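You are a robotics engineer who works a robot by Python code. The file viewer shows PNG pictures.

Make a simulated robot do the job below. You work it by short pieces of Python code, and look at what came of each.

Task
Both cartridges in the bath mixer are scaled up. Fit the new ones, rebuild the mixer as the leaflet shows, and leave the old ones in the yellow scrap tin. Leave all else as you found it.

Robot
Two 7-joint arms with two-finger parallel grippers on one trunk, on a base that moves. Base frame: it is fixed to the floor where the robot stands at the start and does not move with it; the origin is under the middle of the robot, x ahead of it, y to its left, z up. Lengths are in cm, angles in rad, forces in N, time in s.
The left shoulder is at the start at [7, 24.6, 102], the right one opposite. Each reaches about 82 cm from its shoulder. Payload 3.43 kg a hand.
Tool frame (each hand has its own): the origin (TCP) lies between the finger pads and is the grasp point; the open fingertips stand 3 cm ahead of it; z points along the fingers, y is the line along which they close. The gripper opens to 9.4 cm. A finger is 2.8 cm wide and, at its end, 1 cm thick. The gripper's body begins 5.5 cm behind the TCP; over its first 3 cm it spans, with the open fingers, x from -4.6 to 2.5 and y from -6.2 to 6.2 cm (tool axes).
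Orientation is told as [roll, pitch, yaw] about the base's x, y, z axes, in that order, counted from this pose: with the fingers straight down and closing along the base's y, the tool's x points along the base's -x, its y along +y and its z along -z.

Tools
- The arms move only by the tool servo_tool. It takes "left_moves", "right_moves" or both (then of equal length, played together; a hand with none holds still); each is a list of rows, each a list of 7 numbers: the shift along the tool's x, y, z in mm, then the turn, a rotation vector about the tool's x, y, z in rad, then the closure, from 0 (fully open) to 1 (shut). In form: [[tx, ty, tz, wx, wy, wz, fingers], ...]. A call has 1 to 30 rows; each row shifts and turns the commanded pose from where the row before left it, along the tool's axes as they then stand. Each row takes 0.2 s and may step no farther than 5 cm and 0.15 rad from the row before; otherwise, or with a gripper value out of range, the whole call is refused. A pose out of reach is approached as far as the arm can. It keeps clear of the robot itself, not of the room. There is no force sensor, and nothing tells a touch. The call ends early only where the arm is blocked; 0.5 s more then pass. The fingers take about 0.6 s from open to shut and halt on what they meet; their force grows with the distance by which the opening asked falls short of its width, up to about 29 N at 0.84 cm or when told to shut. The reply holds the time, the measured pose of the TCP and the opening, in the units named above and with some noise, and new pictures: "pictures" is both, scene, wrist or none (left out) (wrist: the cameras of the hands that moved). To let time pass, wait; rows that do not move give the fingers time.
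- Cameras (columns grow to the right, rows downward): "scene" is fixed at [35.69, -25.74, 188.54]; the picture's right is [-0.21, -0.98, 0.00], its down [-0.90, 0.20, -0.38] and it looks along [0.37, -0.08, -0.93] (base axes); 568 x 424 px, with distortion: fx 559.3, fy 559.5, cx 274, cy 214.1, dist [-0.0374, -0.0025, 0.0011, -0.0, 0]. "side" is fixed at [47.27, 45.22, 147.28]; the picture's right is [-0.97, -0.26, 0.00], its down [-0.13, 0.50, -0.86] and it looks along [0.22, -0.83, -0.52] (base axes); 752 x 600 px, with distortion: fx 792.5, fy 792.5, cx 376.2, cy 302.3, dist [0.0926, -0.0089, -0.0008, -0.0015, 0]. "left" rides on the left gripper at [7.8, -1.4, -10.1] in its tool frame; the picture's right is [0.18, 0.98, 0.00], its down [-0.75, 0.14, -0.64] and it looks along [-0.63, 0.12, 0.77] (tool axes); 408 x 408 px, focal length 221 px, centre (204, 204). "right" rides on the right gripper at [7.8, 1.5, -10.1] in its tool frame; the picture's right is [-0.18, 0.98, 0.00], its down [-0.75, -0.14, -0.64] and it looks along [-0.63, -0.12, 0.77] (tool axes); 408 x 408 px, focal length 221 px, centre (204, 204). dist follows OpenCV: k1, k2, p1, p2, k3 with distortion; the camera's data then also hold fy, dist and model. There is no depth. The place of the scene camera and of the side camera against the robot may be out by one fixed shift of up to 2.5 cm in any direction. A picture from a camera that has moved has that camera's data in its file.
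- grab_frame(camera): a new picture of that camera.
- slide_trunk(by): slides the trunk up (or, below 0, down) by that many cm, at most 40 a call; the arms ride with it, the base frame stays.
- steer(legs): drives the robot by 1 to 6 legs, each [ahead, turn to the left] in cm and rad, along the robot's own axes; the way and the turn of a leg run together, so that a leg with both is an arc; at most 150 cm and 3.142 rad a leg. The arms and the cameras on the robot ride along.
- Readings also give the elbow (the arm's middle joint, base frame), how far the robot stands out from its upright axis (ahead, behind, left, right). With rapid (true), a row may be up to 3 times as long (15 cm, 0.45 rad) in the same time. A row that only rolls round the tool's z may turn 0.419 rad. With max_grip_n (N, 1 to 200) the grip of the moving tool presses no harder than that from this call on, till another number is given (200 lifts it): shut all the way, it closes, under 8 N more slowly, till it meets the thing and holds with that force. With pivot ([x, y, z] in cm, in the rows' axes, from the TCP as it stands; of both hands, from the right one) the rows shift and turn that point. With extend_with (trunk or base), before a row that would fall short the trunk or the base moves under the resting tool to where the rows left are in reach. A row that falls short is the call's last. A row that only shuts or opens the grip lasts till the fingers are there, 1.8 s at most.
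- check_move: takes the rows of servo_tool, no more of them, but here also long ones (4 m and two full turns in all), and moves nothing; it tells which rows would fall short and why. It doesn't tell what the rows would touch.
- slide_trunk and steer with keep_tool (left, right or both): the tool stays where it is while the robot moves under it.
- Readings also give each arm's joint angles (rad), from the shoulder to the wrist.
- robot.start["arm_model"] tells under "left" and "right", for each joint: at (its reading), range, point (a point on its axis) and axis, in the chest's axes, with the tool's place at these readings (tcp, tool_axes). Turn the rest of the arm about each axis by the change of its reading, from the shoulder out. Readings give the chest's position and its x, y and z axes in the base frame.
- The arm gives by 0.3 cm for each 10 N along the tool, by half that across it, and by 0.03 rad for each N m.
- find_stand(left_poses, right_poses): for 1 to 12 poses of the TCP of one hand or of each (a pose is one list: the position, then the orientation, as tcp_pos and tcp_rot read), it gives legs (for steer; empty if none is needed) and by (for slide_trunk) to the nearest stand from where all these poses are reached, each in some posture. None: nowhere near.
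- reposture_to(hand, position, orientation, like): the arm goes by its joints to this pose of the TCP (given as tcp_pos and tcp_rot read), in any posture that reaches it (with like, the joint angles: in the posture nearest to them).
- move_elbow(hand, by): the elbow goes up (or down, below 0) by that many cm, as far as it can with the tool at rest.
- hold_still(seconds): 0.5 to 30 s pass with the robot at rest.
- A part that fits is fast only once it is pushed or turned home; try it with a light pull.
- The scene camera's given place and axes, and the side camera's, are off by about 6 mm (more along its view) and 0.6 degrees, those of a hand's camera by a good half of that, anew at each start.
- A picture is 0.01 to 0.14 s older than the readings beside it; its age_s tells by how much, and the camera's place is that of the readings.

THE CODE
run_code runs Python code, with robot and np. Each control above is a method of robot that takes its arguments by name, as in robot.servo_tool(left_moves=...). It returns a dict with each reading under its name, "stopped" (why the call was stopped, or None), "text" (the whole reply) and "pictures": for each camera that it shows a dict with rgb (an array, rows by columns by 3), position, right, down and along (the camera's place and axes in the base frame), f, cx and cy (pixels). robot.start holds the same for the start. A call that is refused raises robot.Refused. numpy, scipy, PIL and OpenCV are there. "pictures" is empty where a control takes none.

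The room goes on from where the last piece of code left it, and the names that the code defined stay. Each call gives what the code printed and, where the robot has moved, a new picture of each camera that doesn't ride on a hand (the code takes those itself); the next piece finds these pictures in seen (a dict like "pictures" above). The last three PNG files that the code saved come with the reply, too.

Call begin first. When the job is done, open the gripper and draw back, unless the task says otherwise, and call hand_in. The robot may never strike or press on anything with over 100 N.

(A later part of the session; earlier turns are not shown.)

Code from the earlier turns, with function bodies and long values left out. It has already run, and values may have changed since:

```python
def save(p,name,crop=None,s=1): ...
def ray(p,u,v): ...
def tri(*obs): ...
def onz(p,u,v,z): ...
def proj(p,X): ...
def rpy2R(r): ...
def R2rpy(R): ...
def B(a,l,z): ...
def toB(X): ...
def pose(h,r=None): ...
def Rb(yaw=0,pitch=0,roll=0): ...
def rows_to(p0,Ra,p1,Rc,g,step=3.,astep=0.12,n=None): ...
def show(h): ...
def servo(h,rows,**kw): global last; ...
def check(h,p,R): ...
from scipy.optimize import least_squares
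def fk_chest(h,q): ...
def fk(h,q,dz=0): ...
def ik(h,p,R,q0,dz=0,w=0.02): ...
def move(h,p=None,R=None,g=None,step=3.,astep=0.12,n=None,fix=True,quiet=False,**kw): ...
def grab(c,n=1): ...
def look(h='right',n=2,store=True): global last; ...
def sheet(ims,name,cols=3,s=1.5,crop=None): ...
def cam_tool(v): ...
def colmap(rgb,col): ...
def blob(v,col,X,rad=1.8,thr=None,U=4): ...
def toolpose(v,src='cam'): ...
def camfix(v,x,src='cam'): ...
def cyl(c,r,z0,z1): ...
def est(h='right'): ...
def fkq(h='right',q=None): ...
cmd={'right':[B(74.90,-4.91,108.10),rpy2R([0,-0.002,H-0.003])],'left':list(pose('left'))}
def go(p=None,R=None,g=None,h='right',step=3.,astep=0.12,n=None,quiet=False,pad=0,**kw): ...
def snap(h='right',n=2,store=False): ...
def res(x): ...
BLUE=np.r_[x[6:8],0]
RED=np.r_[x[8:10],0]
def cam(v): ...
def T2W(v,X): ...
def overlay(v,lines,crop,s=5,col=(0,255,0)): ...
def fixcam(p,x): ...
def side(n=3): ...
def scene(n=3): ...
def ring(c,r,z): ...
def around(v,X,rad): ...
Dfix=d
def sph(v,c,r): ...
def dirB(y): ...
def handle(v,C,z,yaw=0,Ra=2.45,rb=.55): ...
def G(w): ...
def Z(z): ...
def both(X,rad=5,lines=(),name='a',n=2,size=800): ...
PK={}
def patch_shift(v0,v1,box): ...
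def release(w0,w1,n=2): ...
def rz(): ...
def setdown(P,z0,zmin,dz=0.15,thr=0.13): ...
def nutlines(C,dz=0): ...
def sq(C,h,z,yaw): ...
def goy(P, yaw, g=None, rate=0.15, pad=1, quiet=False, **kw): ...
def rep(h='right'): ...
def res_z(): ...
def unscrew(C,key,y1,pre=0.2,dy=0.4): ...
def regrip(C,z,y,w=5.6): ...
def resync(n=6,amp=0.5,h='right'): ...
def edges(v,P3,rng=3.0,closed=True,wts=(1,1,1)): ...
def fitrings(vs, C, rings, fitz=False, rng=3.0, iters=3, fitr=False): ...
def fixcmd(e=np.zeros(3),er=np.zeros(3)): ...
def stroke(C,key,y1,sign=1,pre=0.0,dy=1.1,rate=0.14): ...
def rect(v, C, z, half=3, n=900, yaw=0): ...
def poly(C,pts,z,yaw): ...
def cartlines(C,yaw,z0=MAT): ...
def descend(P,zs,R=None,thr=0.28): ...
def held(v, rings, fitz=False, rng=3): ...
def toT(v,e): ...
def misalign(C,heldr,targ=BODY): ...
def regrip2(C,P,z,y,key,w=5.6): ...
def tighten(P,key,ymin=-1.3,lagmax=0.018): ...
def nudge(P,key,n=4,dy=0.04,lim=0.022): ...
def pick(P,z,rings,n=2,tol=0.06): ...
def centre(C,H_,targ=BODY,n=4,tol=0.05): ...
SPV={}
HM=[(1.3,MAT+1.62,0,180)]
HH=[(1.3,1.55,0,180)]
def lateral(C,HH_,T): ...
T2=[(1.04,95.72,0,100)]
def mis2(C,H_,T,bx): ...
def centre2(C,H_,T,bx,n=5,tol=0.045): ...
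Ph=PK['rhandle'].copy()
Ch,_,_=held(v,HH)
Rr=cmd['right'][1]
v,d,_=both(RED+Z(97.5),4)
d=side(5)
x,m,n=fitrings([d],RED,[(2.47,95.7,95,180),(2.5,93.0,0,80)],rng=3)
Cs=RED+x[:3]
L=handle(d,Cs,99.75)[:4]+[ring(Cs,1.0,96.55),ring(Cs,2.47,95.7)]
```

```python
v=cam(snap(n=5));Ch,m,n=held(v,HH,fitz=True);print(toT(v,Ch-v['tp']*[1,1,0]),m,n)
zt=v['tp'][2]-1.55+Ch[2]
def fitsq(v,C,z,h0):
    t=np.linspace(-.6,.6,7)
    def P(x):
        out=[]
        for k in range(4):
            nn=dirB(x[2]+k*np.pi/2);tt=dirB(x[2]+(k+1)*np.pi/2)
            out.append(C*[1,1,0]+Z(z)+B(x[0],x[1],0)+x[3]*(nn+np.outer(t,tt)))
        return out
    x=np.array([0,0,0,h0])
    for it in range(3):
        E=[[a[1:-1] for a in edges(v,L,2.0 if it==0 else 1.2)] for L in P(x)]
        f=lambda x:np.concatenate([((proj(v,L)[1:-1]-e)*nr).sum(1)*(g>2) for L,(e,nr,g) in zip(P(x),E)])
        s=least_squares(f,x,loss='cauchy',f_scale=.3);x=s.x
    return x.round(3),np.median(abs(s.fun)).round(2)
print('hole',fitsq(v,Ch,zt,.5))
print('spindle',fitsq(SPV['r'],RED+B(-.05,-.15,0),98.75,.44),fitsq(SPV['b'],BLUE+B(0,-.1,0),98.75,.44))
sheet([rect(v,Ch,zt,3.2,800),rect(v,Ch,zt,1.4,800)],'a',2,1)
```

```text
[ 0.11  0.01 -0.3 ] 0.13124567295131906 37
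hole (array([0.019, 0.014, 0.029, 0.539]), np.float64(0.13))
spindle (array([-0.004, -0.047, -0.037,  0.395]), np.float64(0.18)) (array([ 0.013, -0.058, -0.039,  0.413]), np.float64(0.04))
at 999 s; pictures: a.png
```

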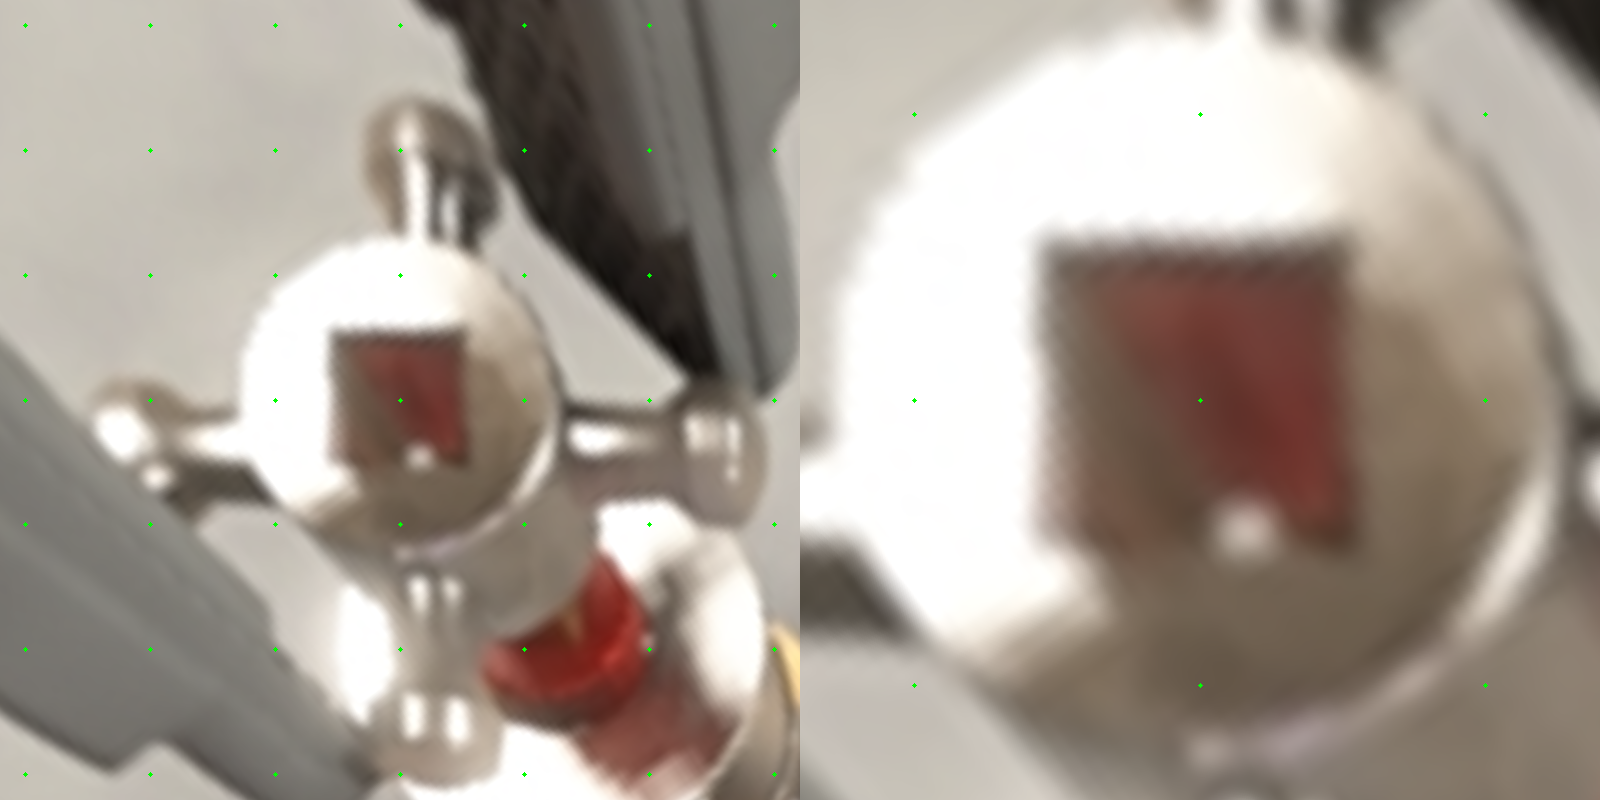

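```python
go(cmd['right'][0],Rb(np.pi/4-0.062),pad=3)
for i in range(3):
    e=misalign(RED,HH,T2);Rr=cmd['right'][1]
    ec=((e@Rr[:,1])-0.03)*Rr[:,1]+((e@Rr[:,0])-0.17)*Rr[:,0]
    if np.linalg.norm(ec)<0.04: break
    go(cmd['right'][0]+0.6*ec*[1,1,0],pad=3,quiet=True)
ok=descend(cmd['right'][0],[101.9,101.75,101.6,101.45,101.3],thr=0.24)
if not ok:
    P0=cmd['right'][0]*[1,1,0]+Z(101.6)
    for r_ in(0.08,0.16):
        for a_ in np.arange(8)*np.pi/4:
            go(P0+r_*dirB(a_),pad=1,quiet=True);print('%.2f'%rz(),end=' ')
        if rz()<0.08: break
e=misalign(RED,HH,T2)
v,d,_=both(RED+Z(97.5),4)
```

```text
cmd [ 75.     3.5  102.05] yaw 0.72 | tcp- [-0.04  0.04 -0.07] fk- [-0.06 -0.01 -0.02] [-0.    -0.001 -0.001] w 4.25 q7 0.895 t 999.4
  target-held B [-0.12 -0.14  0.  ] tool [ 0.18 -0.02  0.  ] held [-0.13 -0.05  0.  ] 0.26 46 0.13 26 tcp- [-0.04  0.04 -0.07]
  target-held B [-0.12 -0.13 -0.  ] tool [ 0.17 -0.02  0.  ] held [-0.12 -0.05  0.  ] 0.29 45 0.18 26 tcp- [-0.04  0.06 -0.08]
  target-held B [-0.11 -0.02  0.  ] tool [0.09 0.06 0.  ] held [-0.12 -0.05  0.  ] 0.27 47 0.16 25 tcp- [ 0.   -0.   -0.01]
101.90:-0.03(0.01,0.03) 101.75:-0.15(-0.00,0.07) 101.60:-0.06(-0.06,0.02) 101.45:0.03(0.07,0.01) 101.30:-0.05(0.02,-0.12)
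  target-held B [-0.21 -0.01 -0.  ] tool [0.16 0.13 0.  ] held [-0.13 -0.05  0.  ] 0.29 47 0.1 24 tcp- [ 0.02 -0.12 -0.06]
at 1006 s; pictures: scene, side, a.png
```

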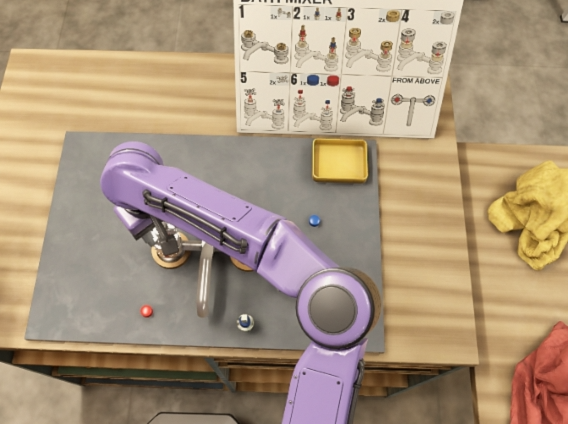

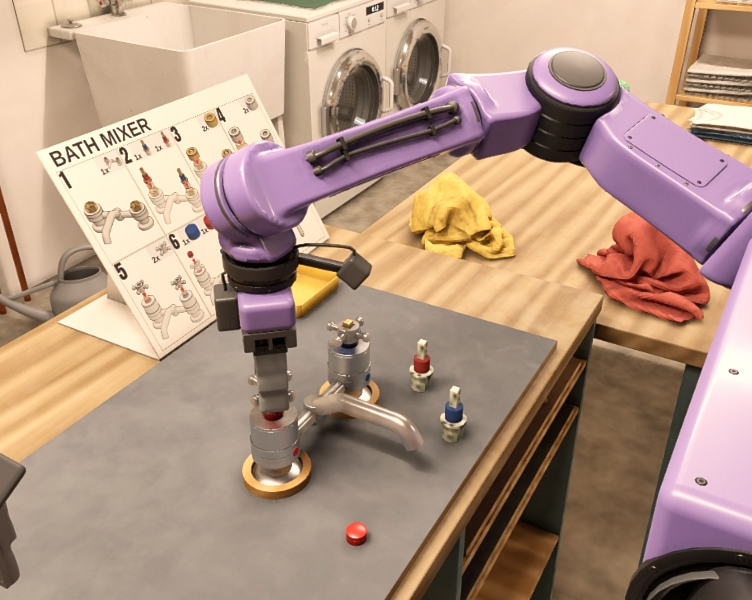

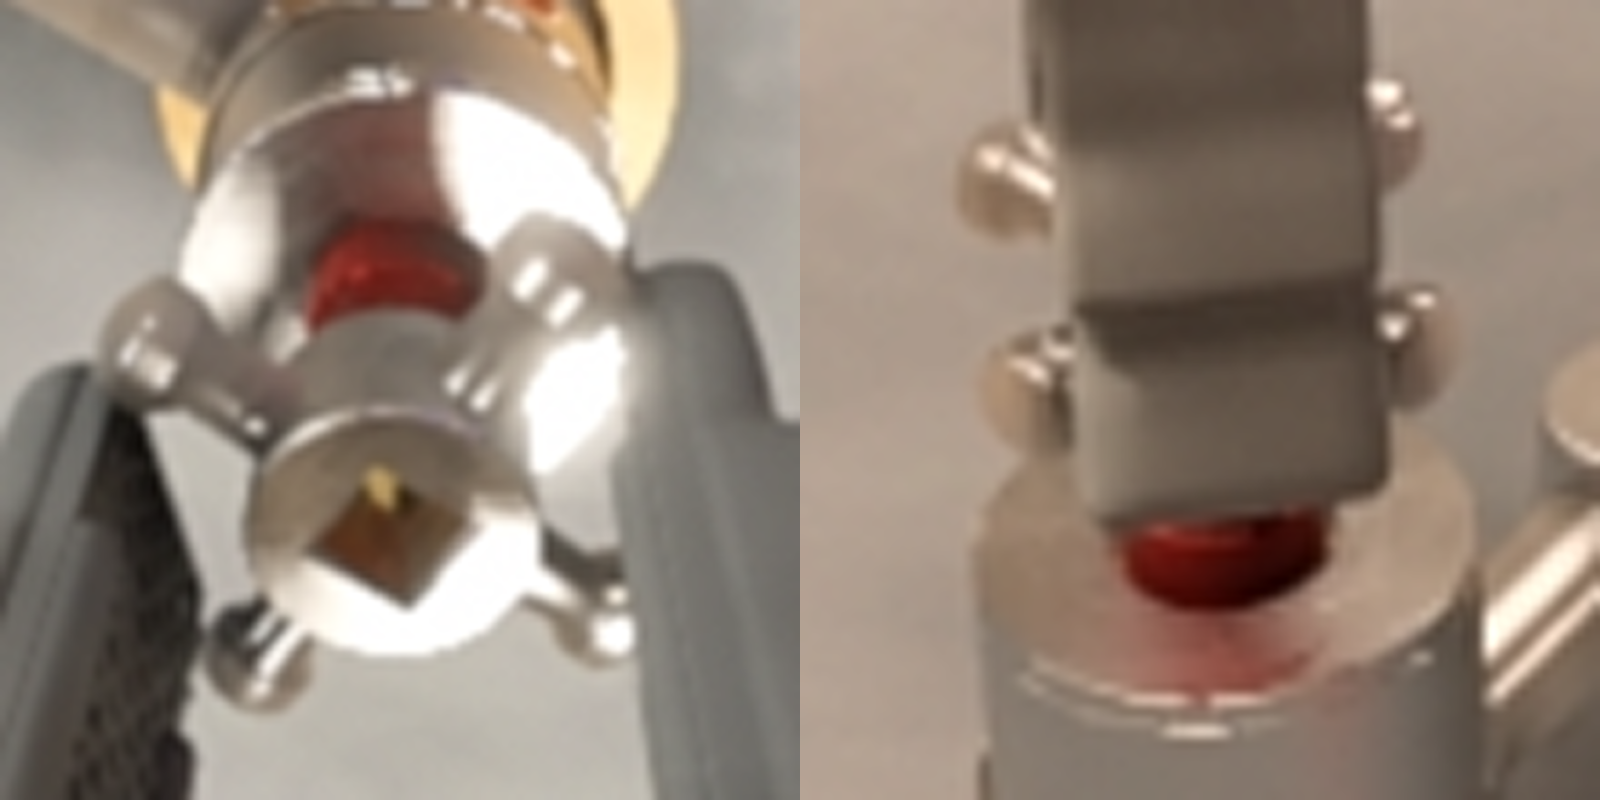

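```python
import inspect
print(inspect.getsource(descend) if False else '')
print(cmd['right'][0], toB(cmd['right'][0]))
Pi=cmd['right'][0]*np.array([1,1,0])
ok=descend(Pi,[101.0,100.6,100.2,99.95],thr=.27)
print(ok)
if ok:
    ok2=descend(Pi,[99.8,99.65,99.5,99.35,99.2],thr=.38)
    print(ok2)
rep()
```

```text
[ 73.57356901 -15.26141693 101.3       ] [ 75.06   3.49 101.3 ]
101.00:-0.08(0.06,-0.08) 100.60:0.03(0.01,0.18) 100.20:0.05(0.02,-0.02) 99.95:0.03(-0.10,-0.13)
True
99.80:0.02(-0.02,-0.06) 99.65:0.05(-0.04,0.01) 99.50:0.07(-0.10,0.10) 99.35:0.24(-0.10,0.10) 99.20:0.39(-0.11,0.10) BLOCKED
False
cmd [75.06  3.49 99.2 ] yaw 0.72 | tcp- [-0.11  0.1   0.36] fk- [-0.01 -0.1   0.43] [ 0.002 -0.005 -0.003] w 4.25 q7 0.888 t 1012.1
at 1012 s; pictures: scene, side
```

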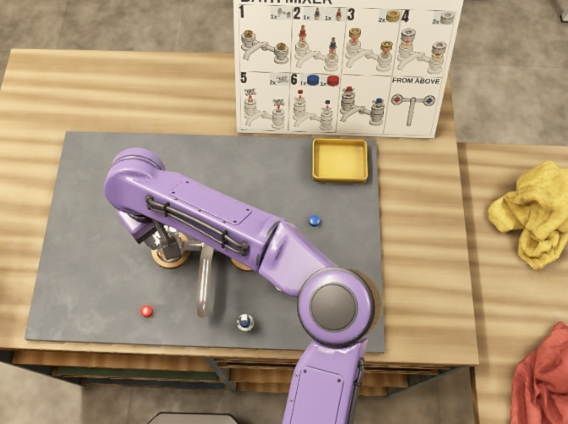

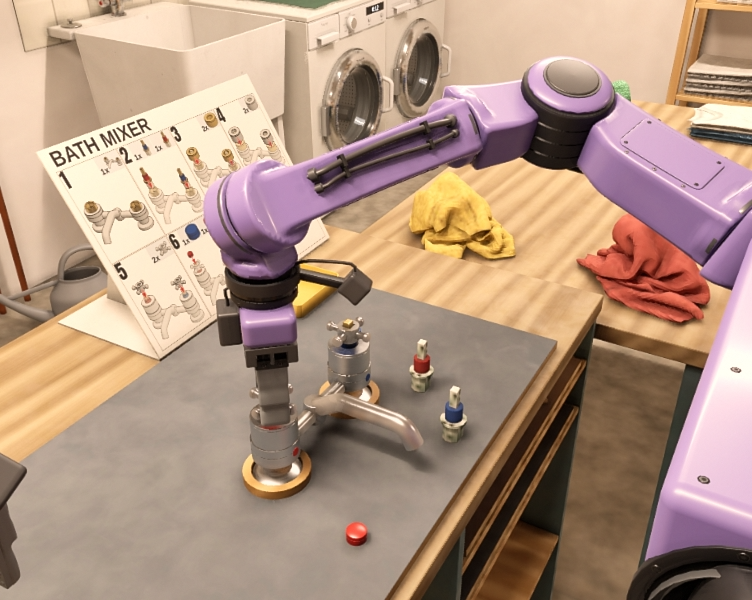

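```python
go(Pi+Z(99.55),cmd['right'][1]) if False else None
import inspect
```

```text
at 1012 s; pictures: none, as the robot has not moved
```

```python
go(Pi+Z(99.55),pad=1)
release(4.3,6.4)
go(Pi+Z(105),step=1.5,pad=1)
rep()
both(RED+Z(97),rad=6)
```

```text
cmd [75.06  3.49 99.55] yaw 0.72 | tcp- [-0.1   0.1   0.01] fk- [-0.06 -0.04  0.16] [ 0.003 -0.001 -0.001] w 4.25 q7 0.89 t 1012.7
cmd [75.06  3.49 99.55] yaw 0.72 | tcp- [ 0.01  0.06 -0.17] fk- [-0.04 -0.07 -0.  ] [ 0.003 -0.001 -0.001] w 6.35 q7 0.89 t 1014.2
cmd [ 75.06   3.49 105.  ] yaw 0.72 | tcp- [-0.11 -0.   -0.11] fk- [-0.1  -0.1  -0.06] [ 0.001 -0.004 -0.001] w 6.35 q7 0.904 t 1015.5
cmd [ 75.06   3.49 105.  ] yaw 0.72 | tcp- [-0.11 -0.   -0.11] fk- [-0.1  -0.1  -0.06] [ 0.001 -0.004 -0.001] w 6.35 q7 0.904 t 1015.5
at 1015 s; pictures: scene, side, a.png
```

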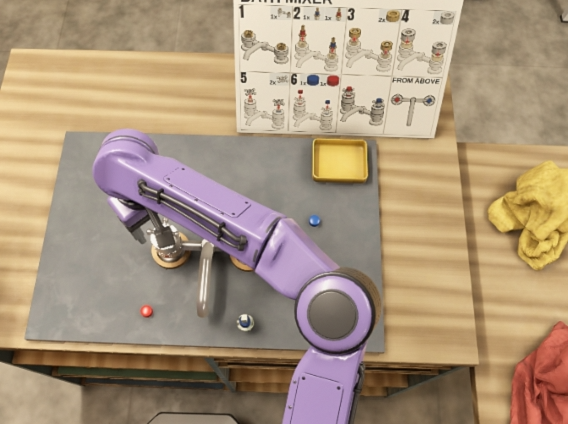

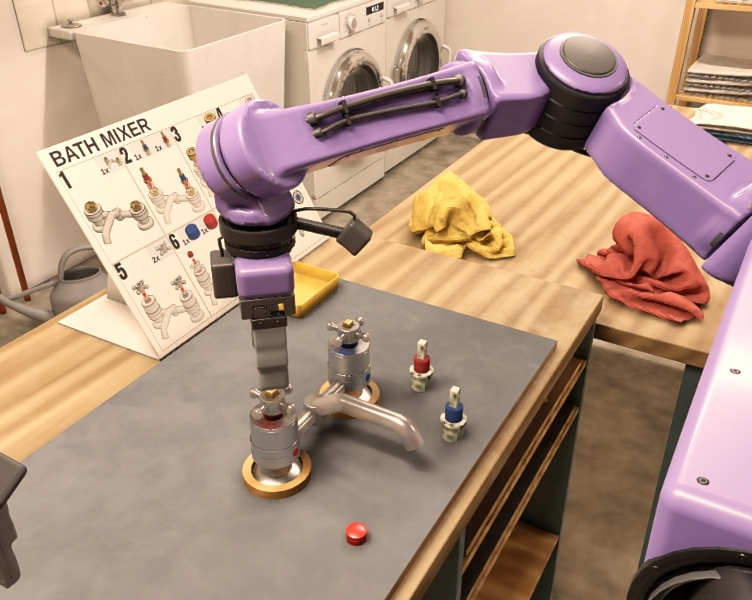

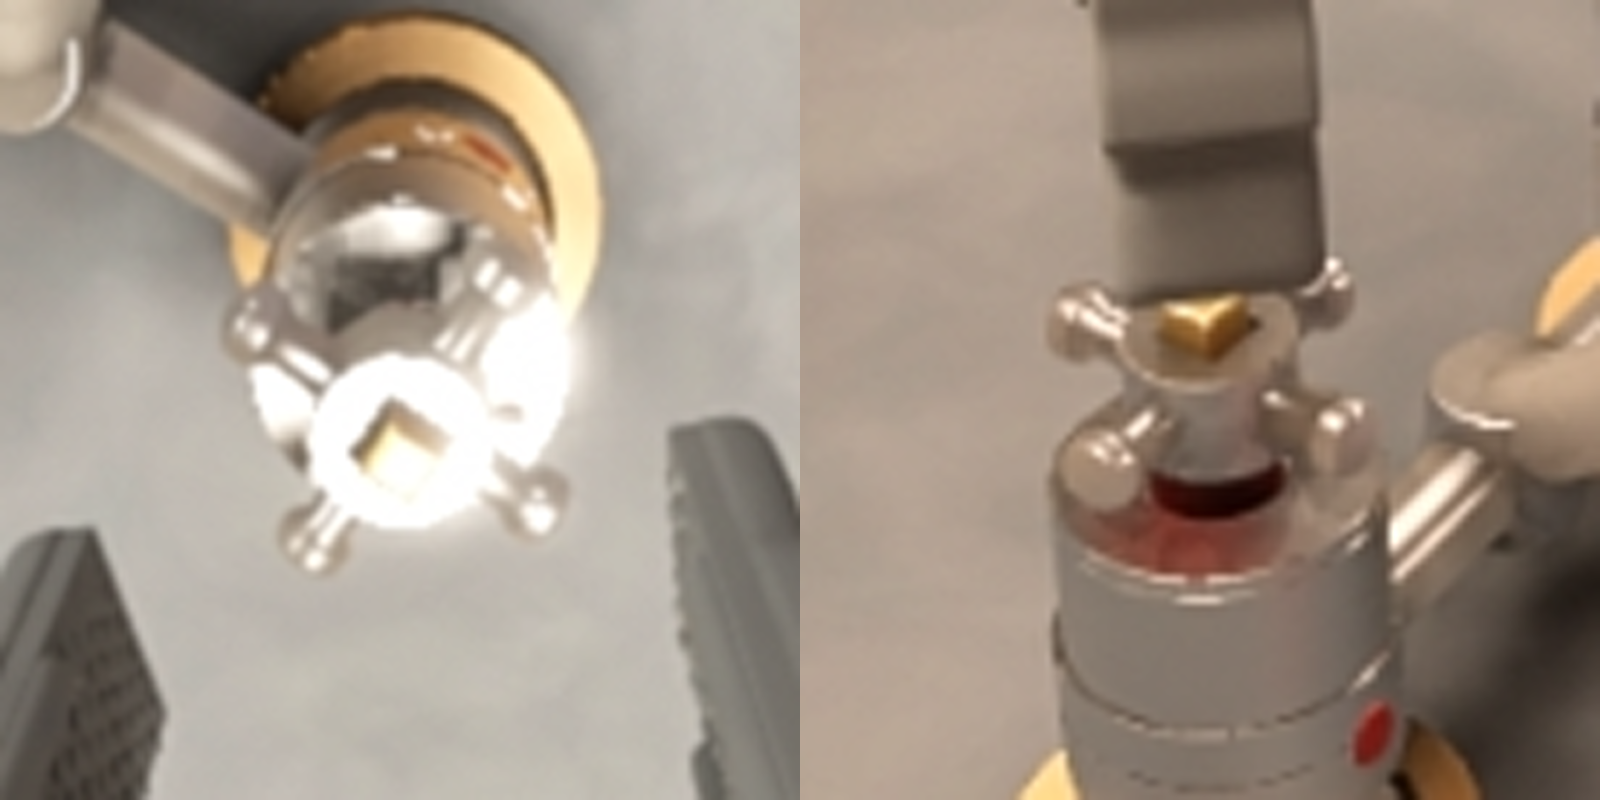

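```python
goy(RED+Z(105),0.0,g=G(4.0))
vR0=cam(snap())
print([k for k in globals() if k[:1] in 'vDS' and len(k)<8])
go(PK['rcap']*np.array([1,1,0])+Z(105),pad=0)
go(PK['rcap']*np.array([1,1,0])+Z(94),pad=1)
both(PK['rcap']*np.array([1,1,0])+Z(88),rad=4,lines=[ring(PK['rcap']*np.array([1,1,0])+Z(88.5),1.05)])
```

```text
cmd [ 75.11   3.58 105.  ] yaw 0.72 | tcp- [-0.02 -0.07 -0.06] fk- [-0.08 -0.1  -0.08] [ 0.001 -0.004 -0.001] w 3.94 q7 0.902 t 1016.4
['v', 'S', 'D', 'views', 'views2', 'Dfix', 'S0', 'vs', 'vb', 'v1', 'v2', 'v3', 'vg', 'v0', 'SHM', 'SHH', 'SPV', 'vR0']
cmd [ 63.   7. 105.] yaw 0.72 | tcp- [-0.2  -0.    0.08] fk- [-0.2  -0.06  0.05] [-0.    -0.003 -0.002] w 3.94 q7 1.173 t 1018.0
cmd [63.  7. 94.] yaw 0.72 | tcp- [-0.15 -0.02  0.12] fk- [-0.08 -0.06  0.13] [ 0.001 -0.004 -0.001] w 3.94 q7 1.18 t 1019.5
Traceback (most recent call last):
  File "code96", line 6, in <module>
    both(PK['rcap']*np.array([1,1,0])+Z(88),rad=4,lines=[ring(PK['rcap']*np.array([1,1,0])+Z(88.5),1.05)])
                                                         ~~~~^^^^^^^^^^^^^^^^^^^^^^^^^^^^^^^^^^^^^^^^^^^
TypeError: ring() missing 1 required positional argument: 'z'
at 1019 s; pictures: scene, side
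```

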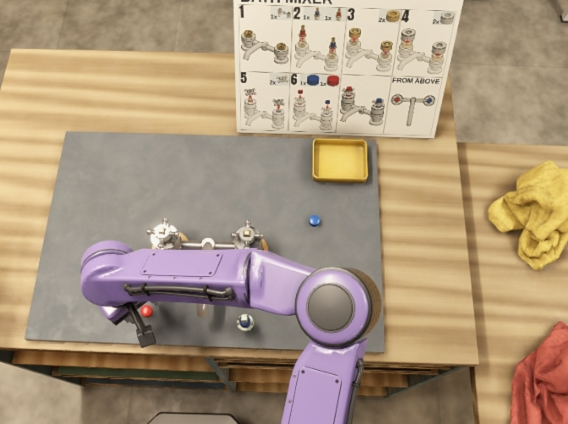

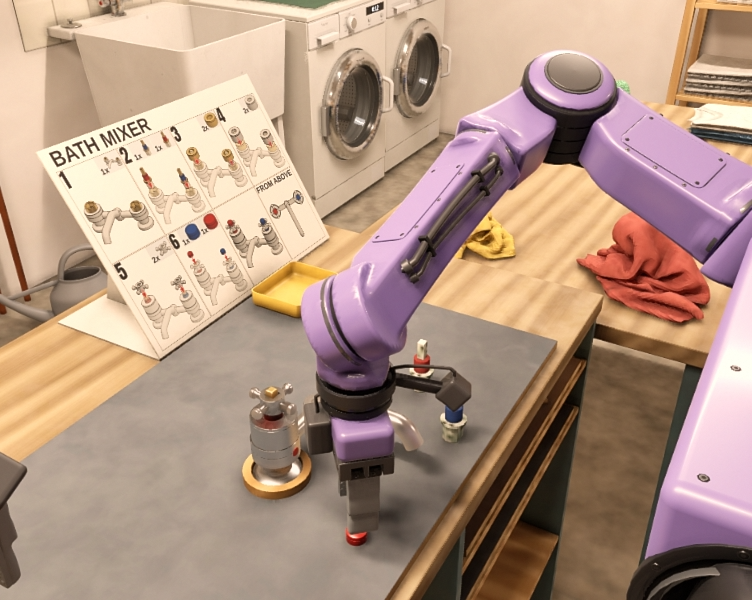

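```python
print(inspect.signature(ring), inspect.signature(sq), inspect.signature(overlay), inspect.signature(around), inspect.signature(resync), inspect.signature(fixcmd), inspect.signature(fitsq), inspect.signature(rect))
import dis
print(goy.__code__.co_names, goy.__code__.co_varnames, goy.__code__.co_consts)
PC=PK['rcap']*np.array([1,1,0])
go(PC+Z(97),pad=0)
go(PC+Z(97),Rb(0),pad=1)
go(PC+Z(94),Rb(0),pad=1)
both(PC+Z(88),rad=4,lines=[ring(PC,1.05,88.6),ring(PC,1.05,87.3)])
```

```text
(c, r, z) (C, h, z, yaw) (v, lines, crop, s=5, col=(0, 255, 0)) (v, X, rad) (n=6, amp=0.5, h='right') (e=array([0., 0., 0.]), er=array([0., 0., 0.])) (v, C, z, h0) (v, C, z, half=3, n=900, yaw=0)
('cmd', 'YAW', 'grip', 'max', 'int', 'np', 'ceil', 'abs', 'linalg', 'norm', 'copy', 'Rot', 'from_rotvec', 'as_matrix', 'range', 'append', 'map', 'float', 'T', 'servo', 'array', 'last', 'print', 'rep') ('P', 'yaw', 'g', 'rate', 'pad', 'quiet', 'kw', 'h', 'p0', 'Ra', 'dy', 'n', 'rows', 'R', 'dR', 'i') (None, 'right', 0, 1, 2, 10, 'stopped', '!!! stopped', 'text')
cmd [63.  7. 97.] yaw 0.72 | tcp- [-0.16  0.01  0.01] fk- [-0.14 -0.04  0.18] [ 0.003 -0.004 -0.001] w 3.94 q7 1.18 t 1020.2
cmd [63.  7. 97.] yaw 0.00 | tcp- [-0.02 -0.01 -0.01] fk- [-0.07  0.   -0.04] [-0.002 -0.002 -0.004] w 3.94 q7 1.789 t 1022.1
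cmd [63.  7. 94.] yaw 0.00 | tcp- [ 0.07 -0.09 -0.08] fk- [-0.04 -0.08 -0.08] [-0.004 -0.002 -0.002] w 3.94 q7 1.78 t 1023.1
at 1023 s; pictures: scene, side, a.png
```

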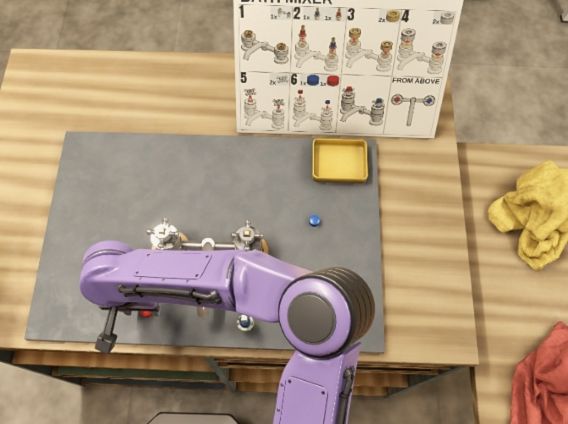

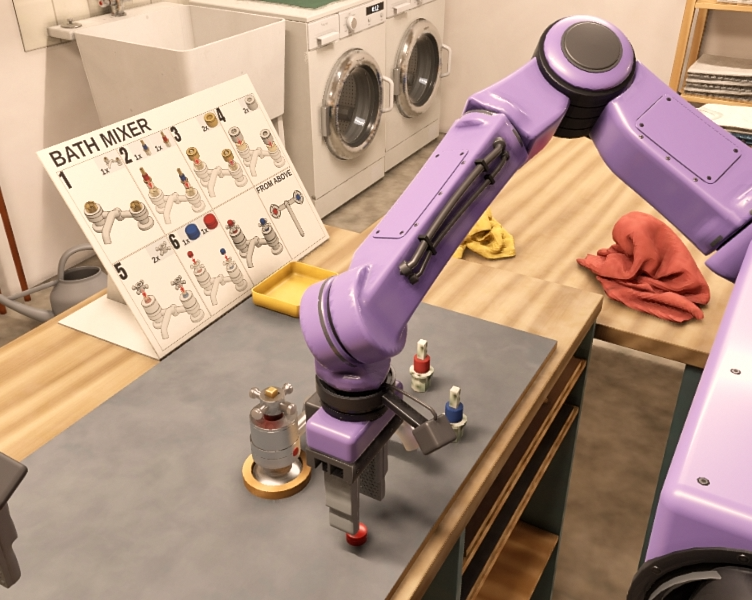

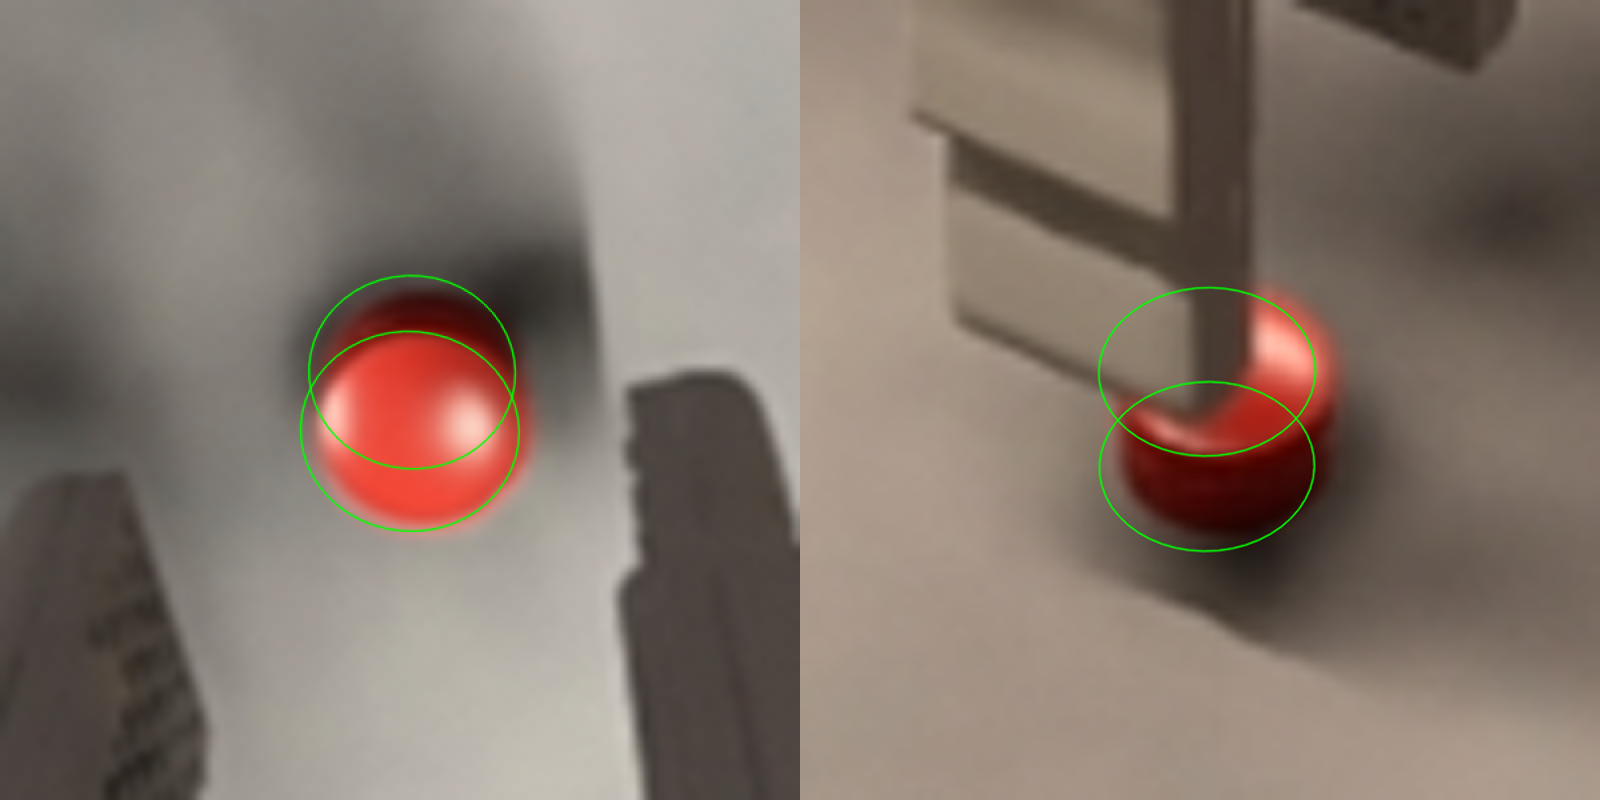

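```python
vs=[cam(snap()) for _ in range(2)]
S=side()
print(vs[0].keys())
for zt in (88.3,88.45,88.6):
    r=fitrings(vs,PC,[(1.05,87.3,0,80),(1.05,zt,100,180)],rng=3)
    print(zt, r if not isinstance(r,np.ndarray) else toB(r))
print(toB(cmd['right'][0]))
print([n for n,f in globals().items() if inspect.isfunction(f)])
```

```text
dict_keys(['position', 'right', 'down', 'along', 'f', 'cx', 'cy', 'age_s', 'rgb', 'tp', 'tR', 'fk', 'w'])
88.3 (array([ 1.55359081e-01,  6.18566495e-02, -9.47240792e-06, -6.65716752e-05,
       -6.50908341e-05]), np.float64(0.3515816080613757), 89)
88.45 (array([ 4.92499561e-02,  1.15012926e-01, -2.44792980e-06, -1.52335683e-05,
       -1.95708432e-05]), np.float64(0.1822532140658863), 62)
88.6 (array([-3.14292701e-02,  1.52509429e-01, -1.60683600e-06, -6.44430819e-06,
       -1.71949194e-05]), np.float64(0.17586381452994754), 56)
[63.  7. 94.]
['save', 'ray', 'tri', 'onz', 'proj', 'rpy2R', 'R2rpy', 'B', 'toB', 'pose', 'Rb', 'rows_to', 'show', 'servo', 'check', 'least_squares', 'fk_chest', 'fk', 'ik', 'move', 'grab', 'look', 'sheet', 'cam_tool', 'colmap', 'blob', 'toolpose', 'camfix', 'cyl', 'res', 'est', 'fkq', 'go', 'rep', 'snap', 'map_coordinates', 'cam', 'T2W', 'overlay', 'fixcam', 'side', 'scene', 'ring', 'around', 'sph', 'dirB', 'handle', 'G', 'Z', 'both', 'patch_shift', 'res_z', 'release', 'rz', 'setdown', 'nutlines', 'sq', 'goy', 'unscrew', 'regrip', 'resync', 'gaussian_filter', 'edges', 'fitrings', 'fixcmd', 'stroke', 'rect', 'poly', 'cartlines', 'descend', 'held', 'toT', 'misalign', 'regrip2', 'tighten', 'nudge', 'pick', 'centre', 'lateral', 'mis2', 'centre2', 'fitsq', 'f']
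at 1023 s; pictures: none, as the robot has not moved
```

```python
PC2=PC+dirB(0,0.1,0) if len(inspect.signature(dirB).parameters)==3 else None
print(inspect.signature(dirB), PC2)
go(PC2+Z(91.5),Rb(0),pad=1)
go(PC2+Z(90.5),Rb(0),pad=1)
vs=[cam(snap()) for _ in range(2)]
for zt in (88.45,88.6):
    r=fitrings(vs,PC2,[(1.05,87.3,0,80),(1.05,zt,100,180)],rng=3)
    print(zt, np.round(r[0],3), r[1:])
print(toB(vs[0]['tp']))
both(PC2+Z(88),rad=4,lines=[ring(PC2,1.05,88.5),ring(PC2,1.05,87.3)])
```

```text
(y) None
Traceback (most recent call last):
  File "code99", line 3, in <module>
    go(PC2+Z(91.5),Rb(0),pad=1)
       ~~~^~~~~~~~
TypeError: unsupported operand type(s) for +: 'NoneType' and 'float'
at 1023 s; pictures: none, as the robot has not moved
```

```python
def dB(a,l,z=0): return B(a,l,z)-B(0,0,0)
PC2=PC+dB(0,0.1)
print(toB(PC2))
go(PC2+Z(91.5),Rb(0),pad=1)
go(PC2+Z(90.5),Rb(0),pad=1)
vs=[cam(snap()) for _ in range(2)]
for zt in (88.45,88.6):
    r=fitrings(vs,PC2,[(1.05,87.3,0,80),(1.05,zt,100,180)],rng=3)
    print(zt, np.round(r[0],3), r[1:])
print(toB(vs[0]['tp']))
both(PC2+Z(88),rad=4,lines=[ring(PC2,1.05,88.5),ring(PC2,1.05,87.3)])
```

```text
[63.   7.1  0. ]
cmd [63.   7.1 91.5] yaw 0.00 | tcp- [ 0.16 -0.03 -0.02] fk- [-0.02 -0.17 -0.03] [-0.004  0.    -0.002] w 3.94 q7 1.792 t 1023.7
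cmd [63.   7.1 90.5] yaw 0.00 | tcp- [-0.01  0.07 -0.03] fk- [-0.03 -0.01  0.  ] [-0.004  0.    -0.002] w 3.94 q7 1.792 t 1024.3
88.45 [-0.096  0.037 -0.    -0.    -0.   ] (np.float64(0.14146531437749996), 58)
88.6 [ 0.042 -0.069 -0.    -0.     0.   ] (np.float64(0.06662584110781182), 43)
[63.   7.1 90.5]
at 1024 s; pictures: scene, side, a.png
```

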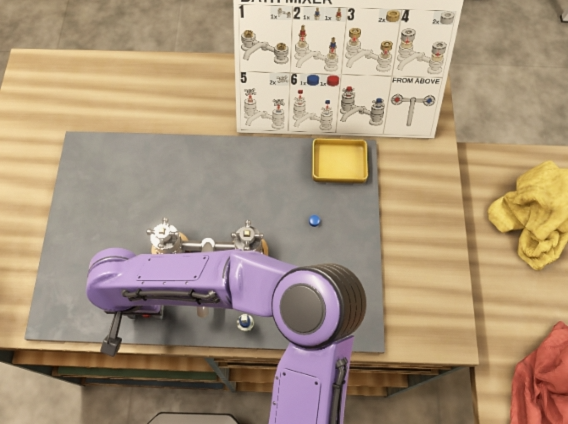

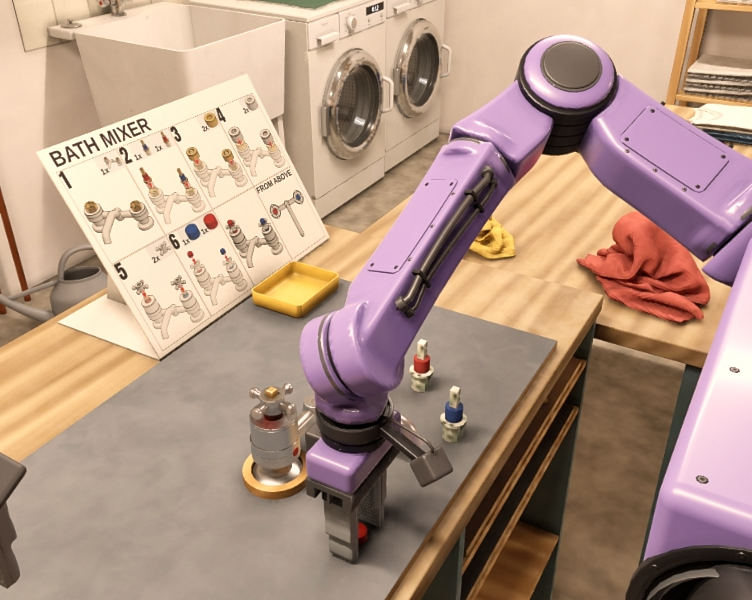

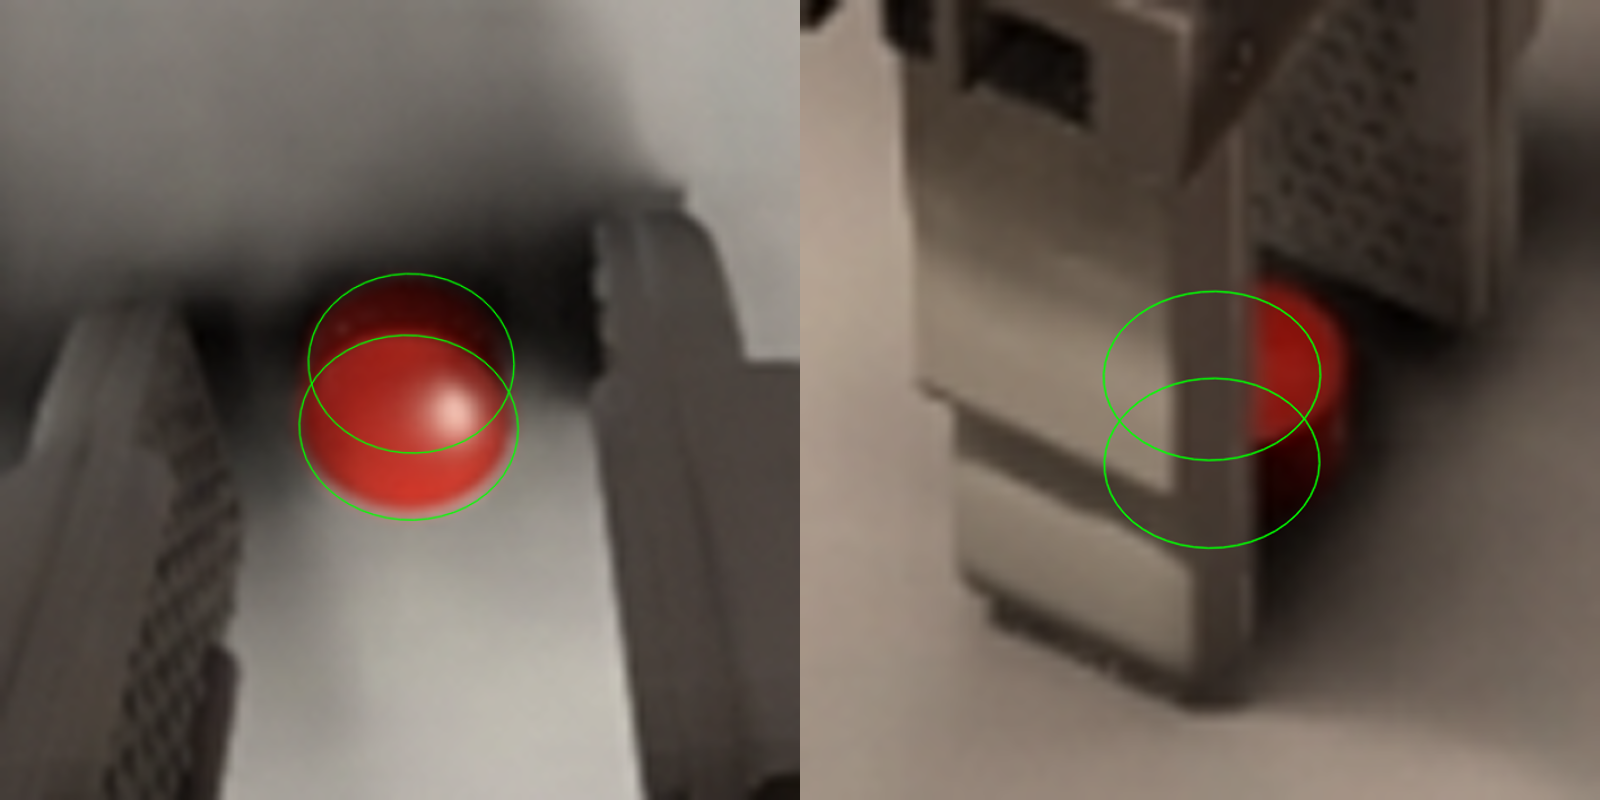

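```python
go(PC2+Z(90.47),Rb(0),g=G(2.6),pad=1)
go(PC2+Z(90.47),Rb(0),g=1.0,pad=3,max_grip_n=25)
vg=cam(snap())
go(PC2+Z(92.5),Rb(0),step=1.0,pad=0)
go(PC2+Z(105),Rb(0),pad=0)
go(RED+Z(105),Rb(0),pad=1)
e,er=resync(6)
print(e,er)
both(RED+Z(100),rad=5,lines=[ring(RED,1.3,98.15),sq(RED,0.4,98.75,-0.04),ring(RED,1.05,101.83),ring(RED,1.05,103.0)])
```

```text
cmd [63.    7.1  90.47] yaw 0.00 | tcp- [-0.05  0.05  0.01] fk- [-0.1  -0.05 -0.04] [-0.002 -0.002 -0.002] w 2.57 q7 1.792 t 1025.0
cmd [63.    7.1  90.47] yaw 0.00 | tcp- [-0.02  0.06  0.03] fk- [-0.03 -0.05  0.04] [-0.004 -0.002 -0.002] w 2.01 q7 1.792 t 1026.4
cmd [63.   7.1 92.5] yaw 0.00 | tcp- [ 0.03  0.04 -0.1 ] fk- [-0.1  -0.03 -0.14] [-0.004 -0.002 -0.002] w 2.01 q7 1.785 t 1027.4
cmd [ 63.    7.1 105. ] yaw 0.00 | tcp- [-0.06  0.14  0.06] fk- [-0.17  0.12 -0.04] [-0.005 -0.002 -0.001] w 2.01 q7 1.784 t 1029.0
cmd [ 75.11   3.58 105.  ] yaw 0.00 | tcp- [-0.06  0.05 -0.08] fk- [-0.14  0.1  -0.13] [-0.003 -0.002 -0.001] w 2.01 q7 1.529 t 1030.8
resync [-0.04  0.03  0.01] sd [0.09 0.11 0.07] [-0.0032 -0.0005 -0.001 ]
[-0.02711969  0.04272587  0.01080825] [-0.00323743 -0.00054482 -0.001002  ]
at 1035 s; pictures: scene, side, a.png
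```

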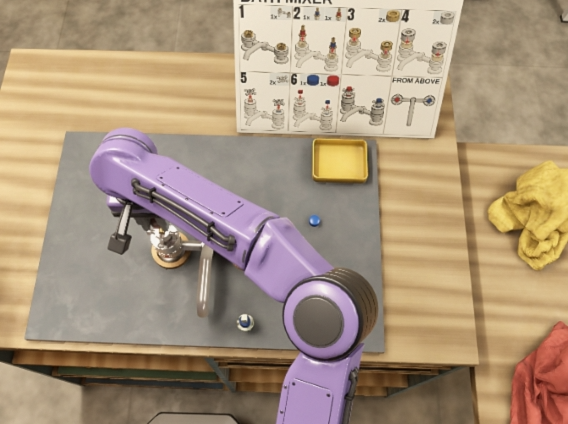

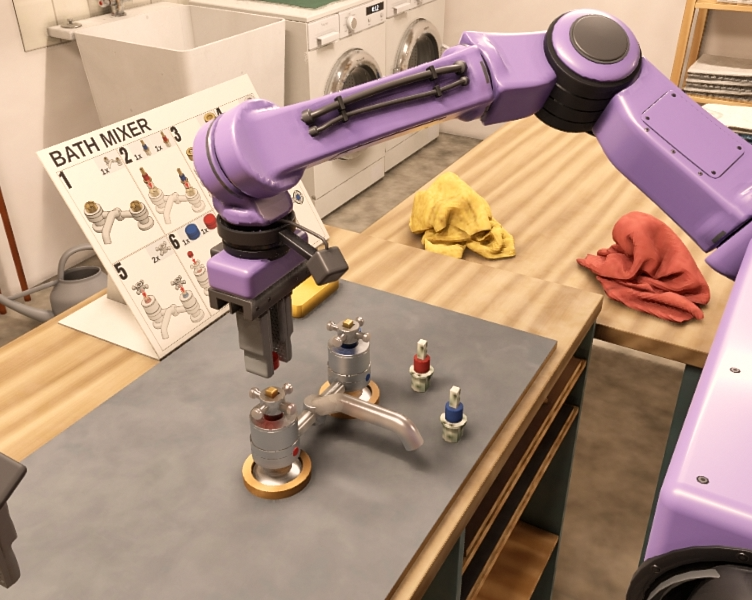

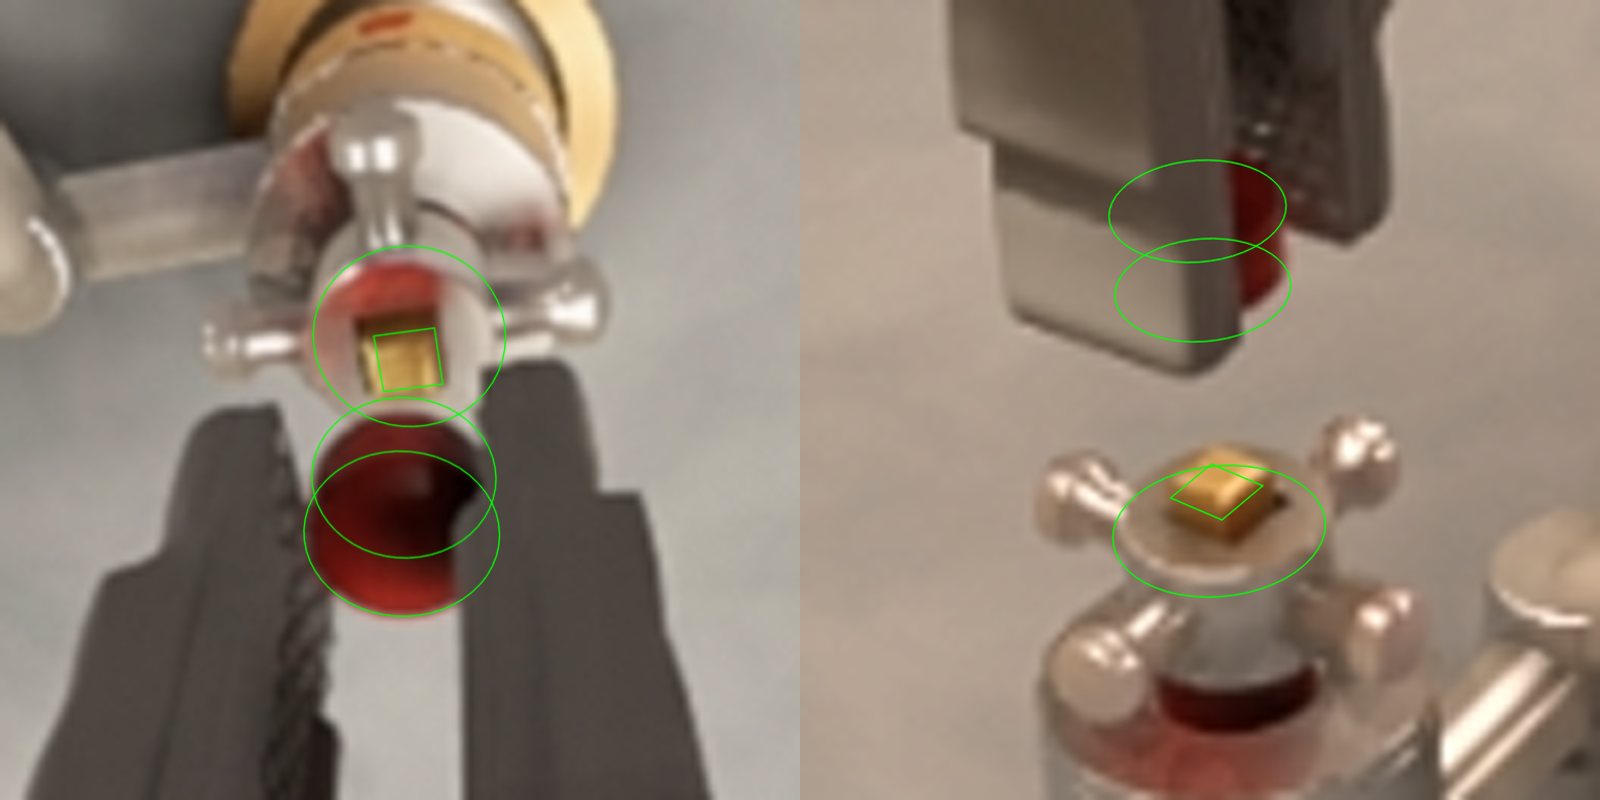

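```python
from PIL import Image
import cv2
Sn=side()
print(type(Dfix), list(Dfix.keys()) if isinstance(Dfix,dict) else '')
def crop(v,x0,y0,x1,y1,s=8):
    im=v['rgb'] if isinstance(v,dict) else v
    return cv2.resize(np.ascontiguousarray(im[y0:y1,x0:x1]).astype(np.uint8),None,fx=s,fy=s,interpolation=cv2.INTER_CUBIC)
A=np.hstack([crop(Dfix,235,365,315,480,7),crop(Sn,235,365,315,480,7)])
Bm=np.hstack([crop(Dfix,310,295,390,410,7),crop(Sn,310,295,390,410,7)])
for M in (A,Bm):
    for y in range(0,M.shape[0],70): M[y,::4]=(0,255,0)
Image.fromarray(A).save('a.png'); Image.fromarray(Bm).save('b.png')
```

```text
<class 'dict'> ['position', 'right', 'down', 'along', 'f', 'cx', 'cy', 'fy', 'dist', 'model', 'age_s', 'rgb']
at 1035 s; pictures: a.png, b.png
```

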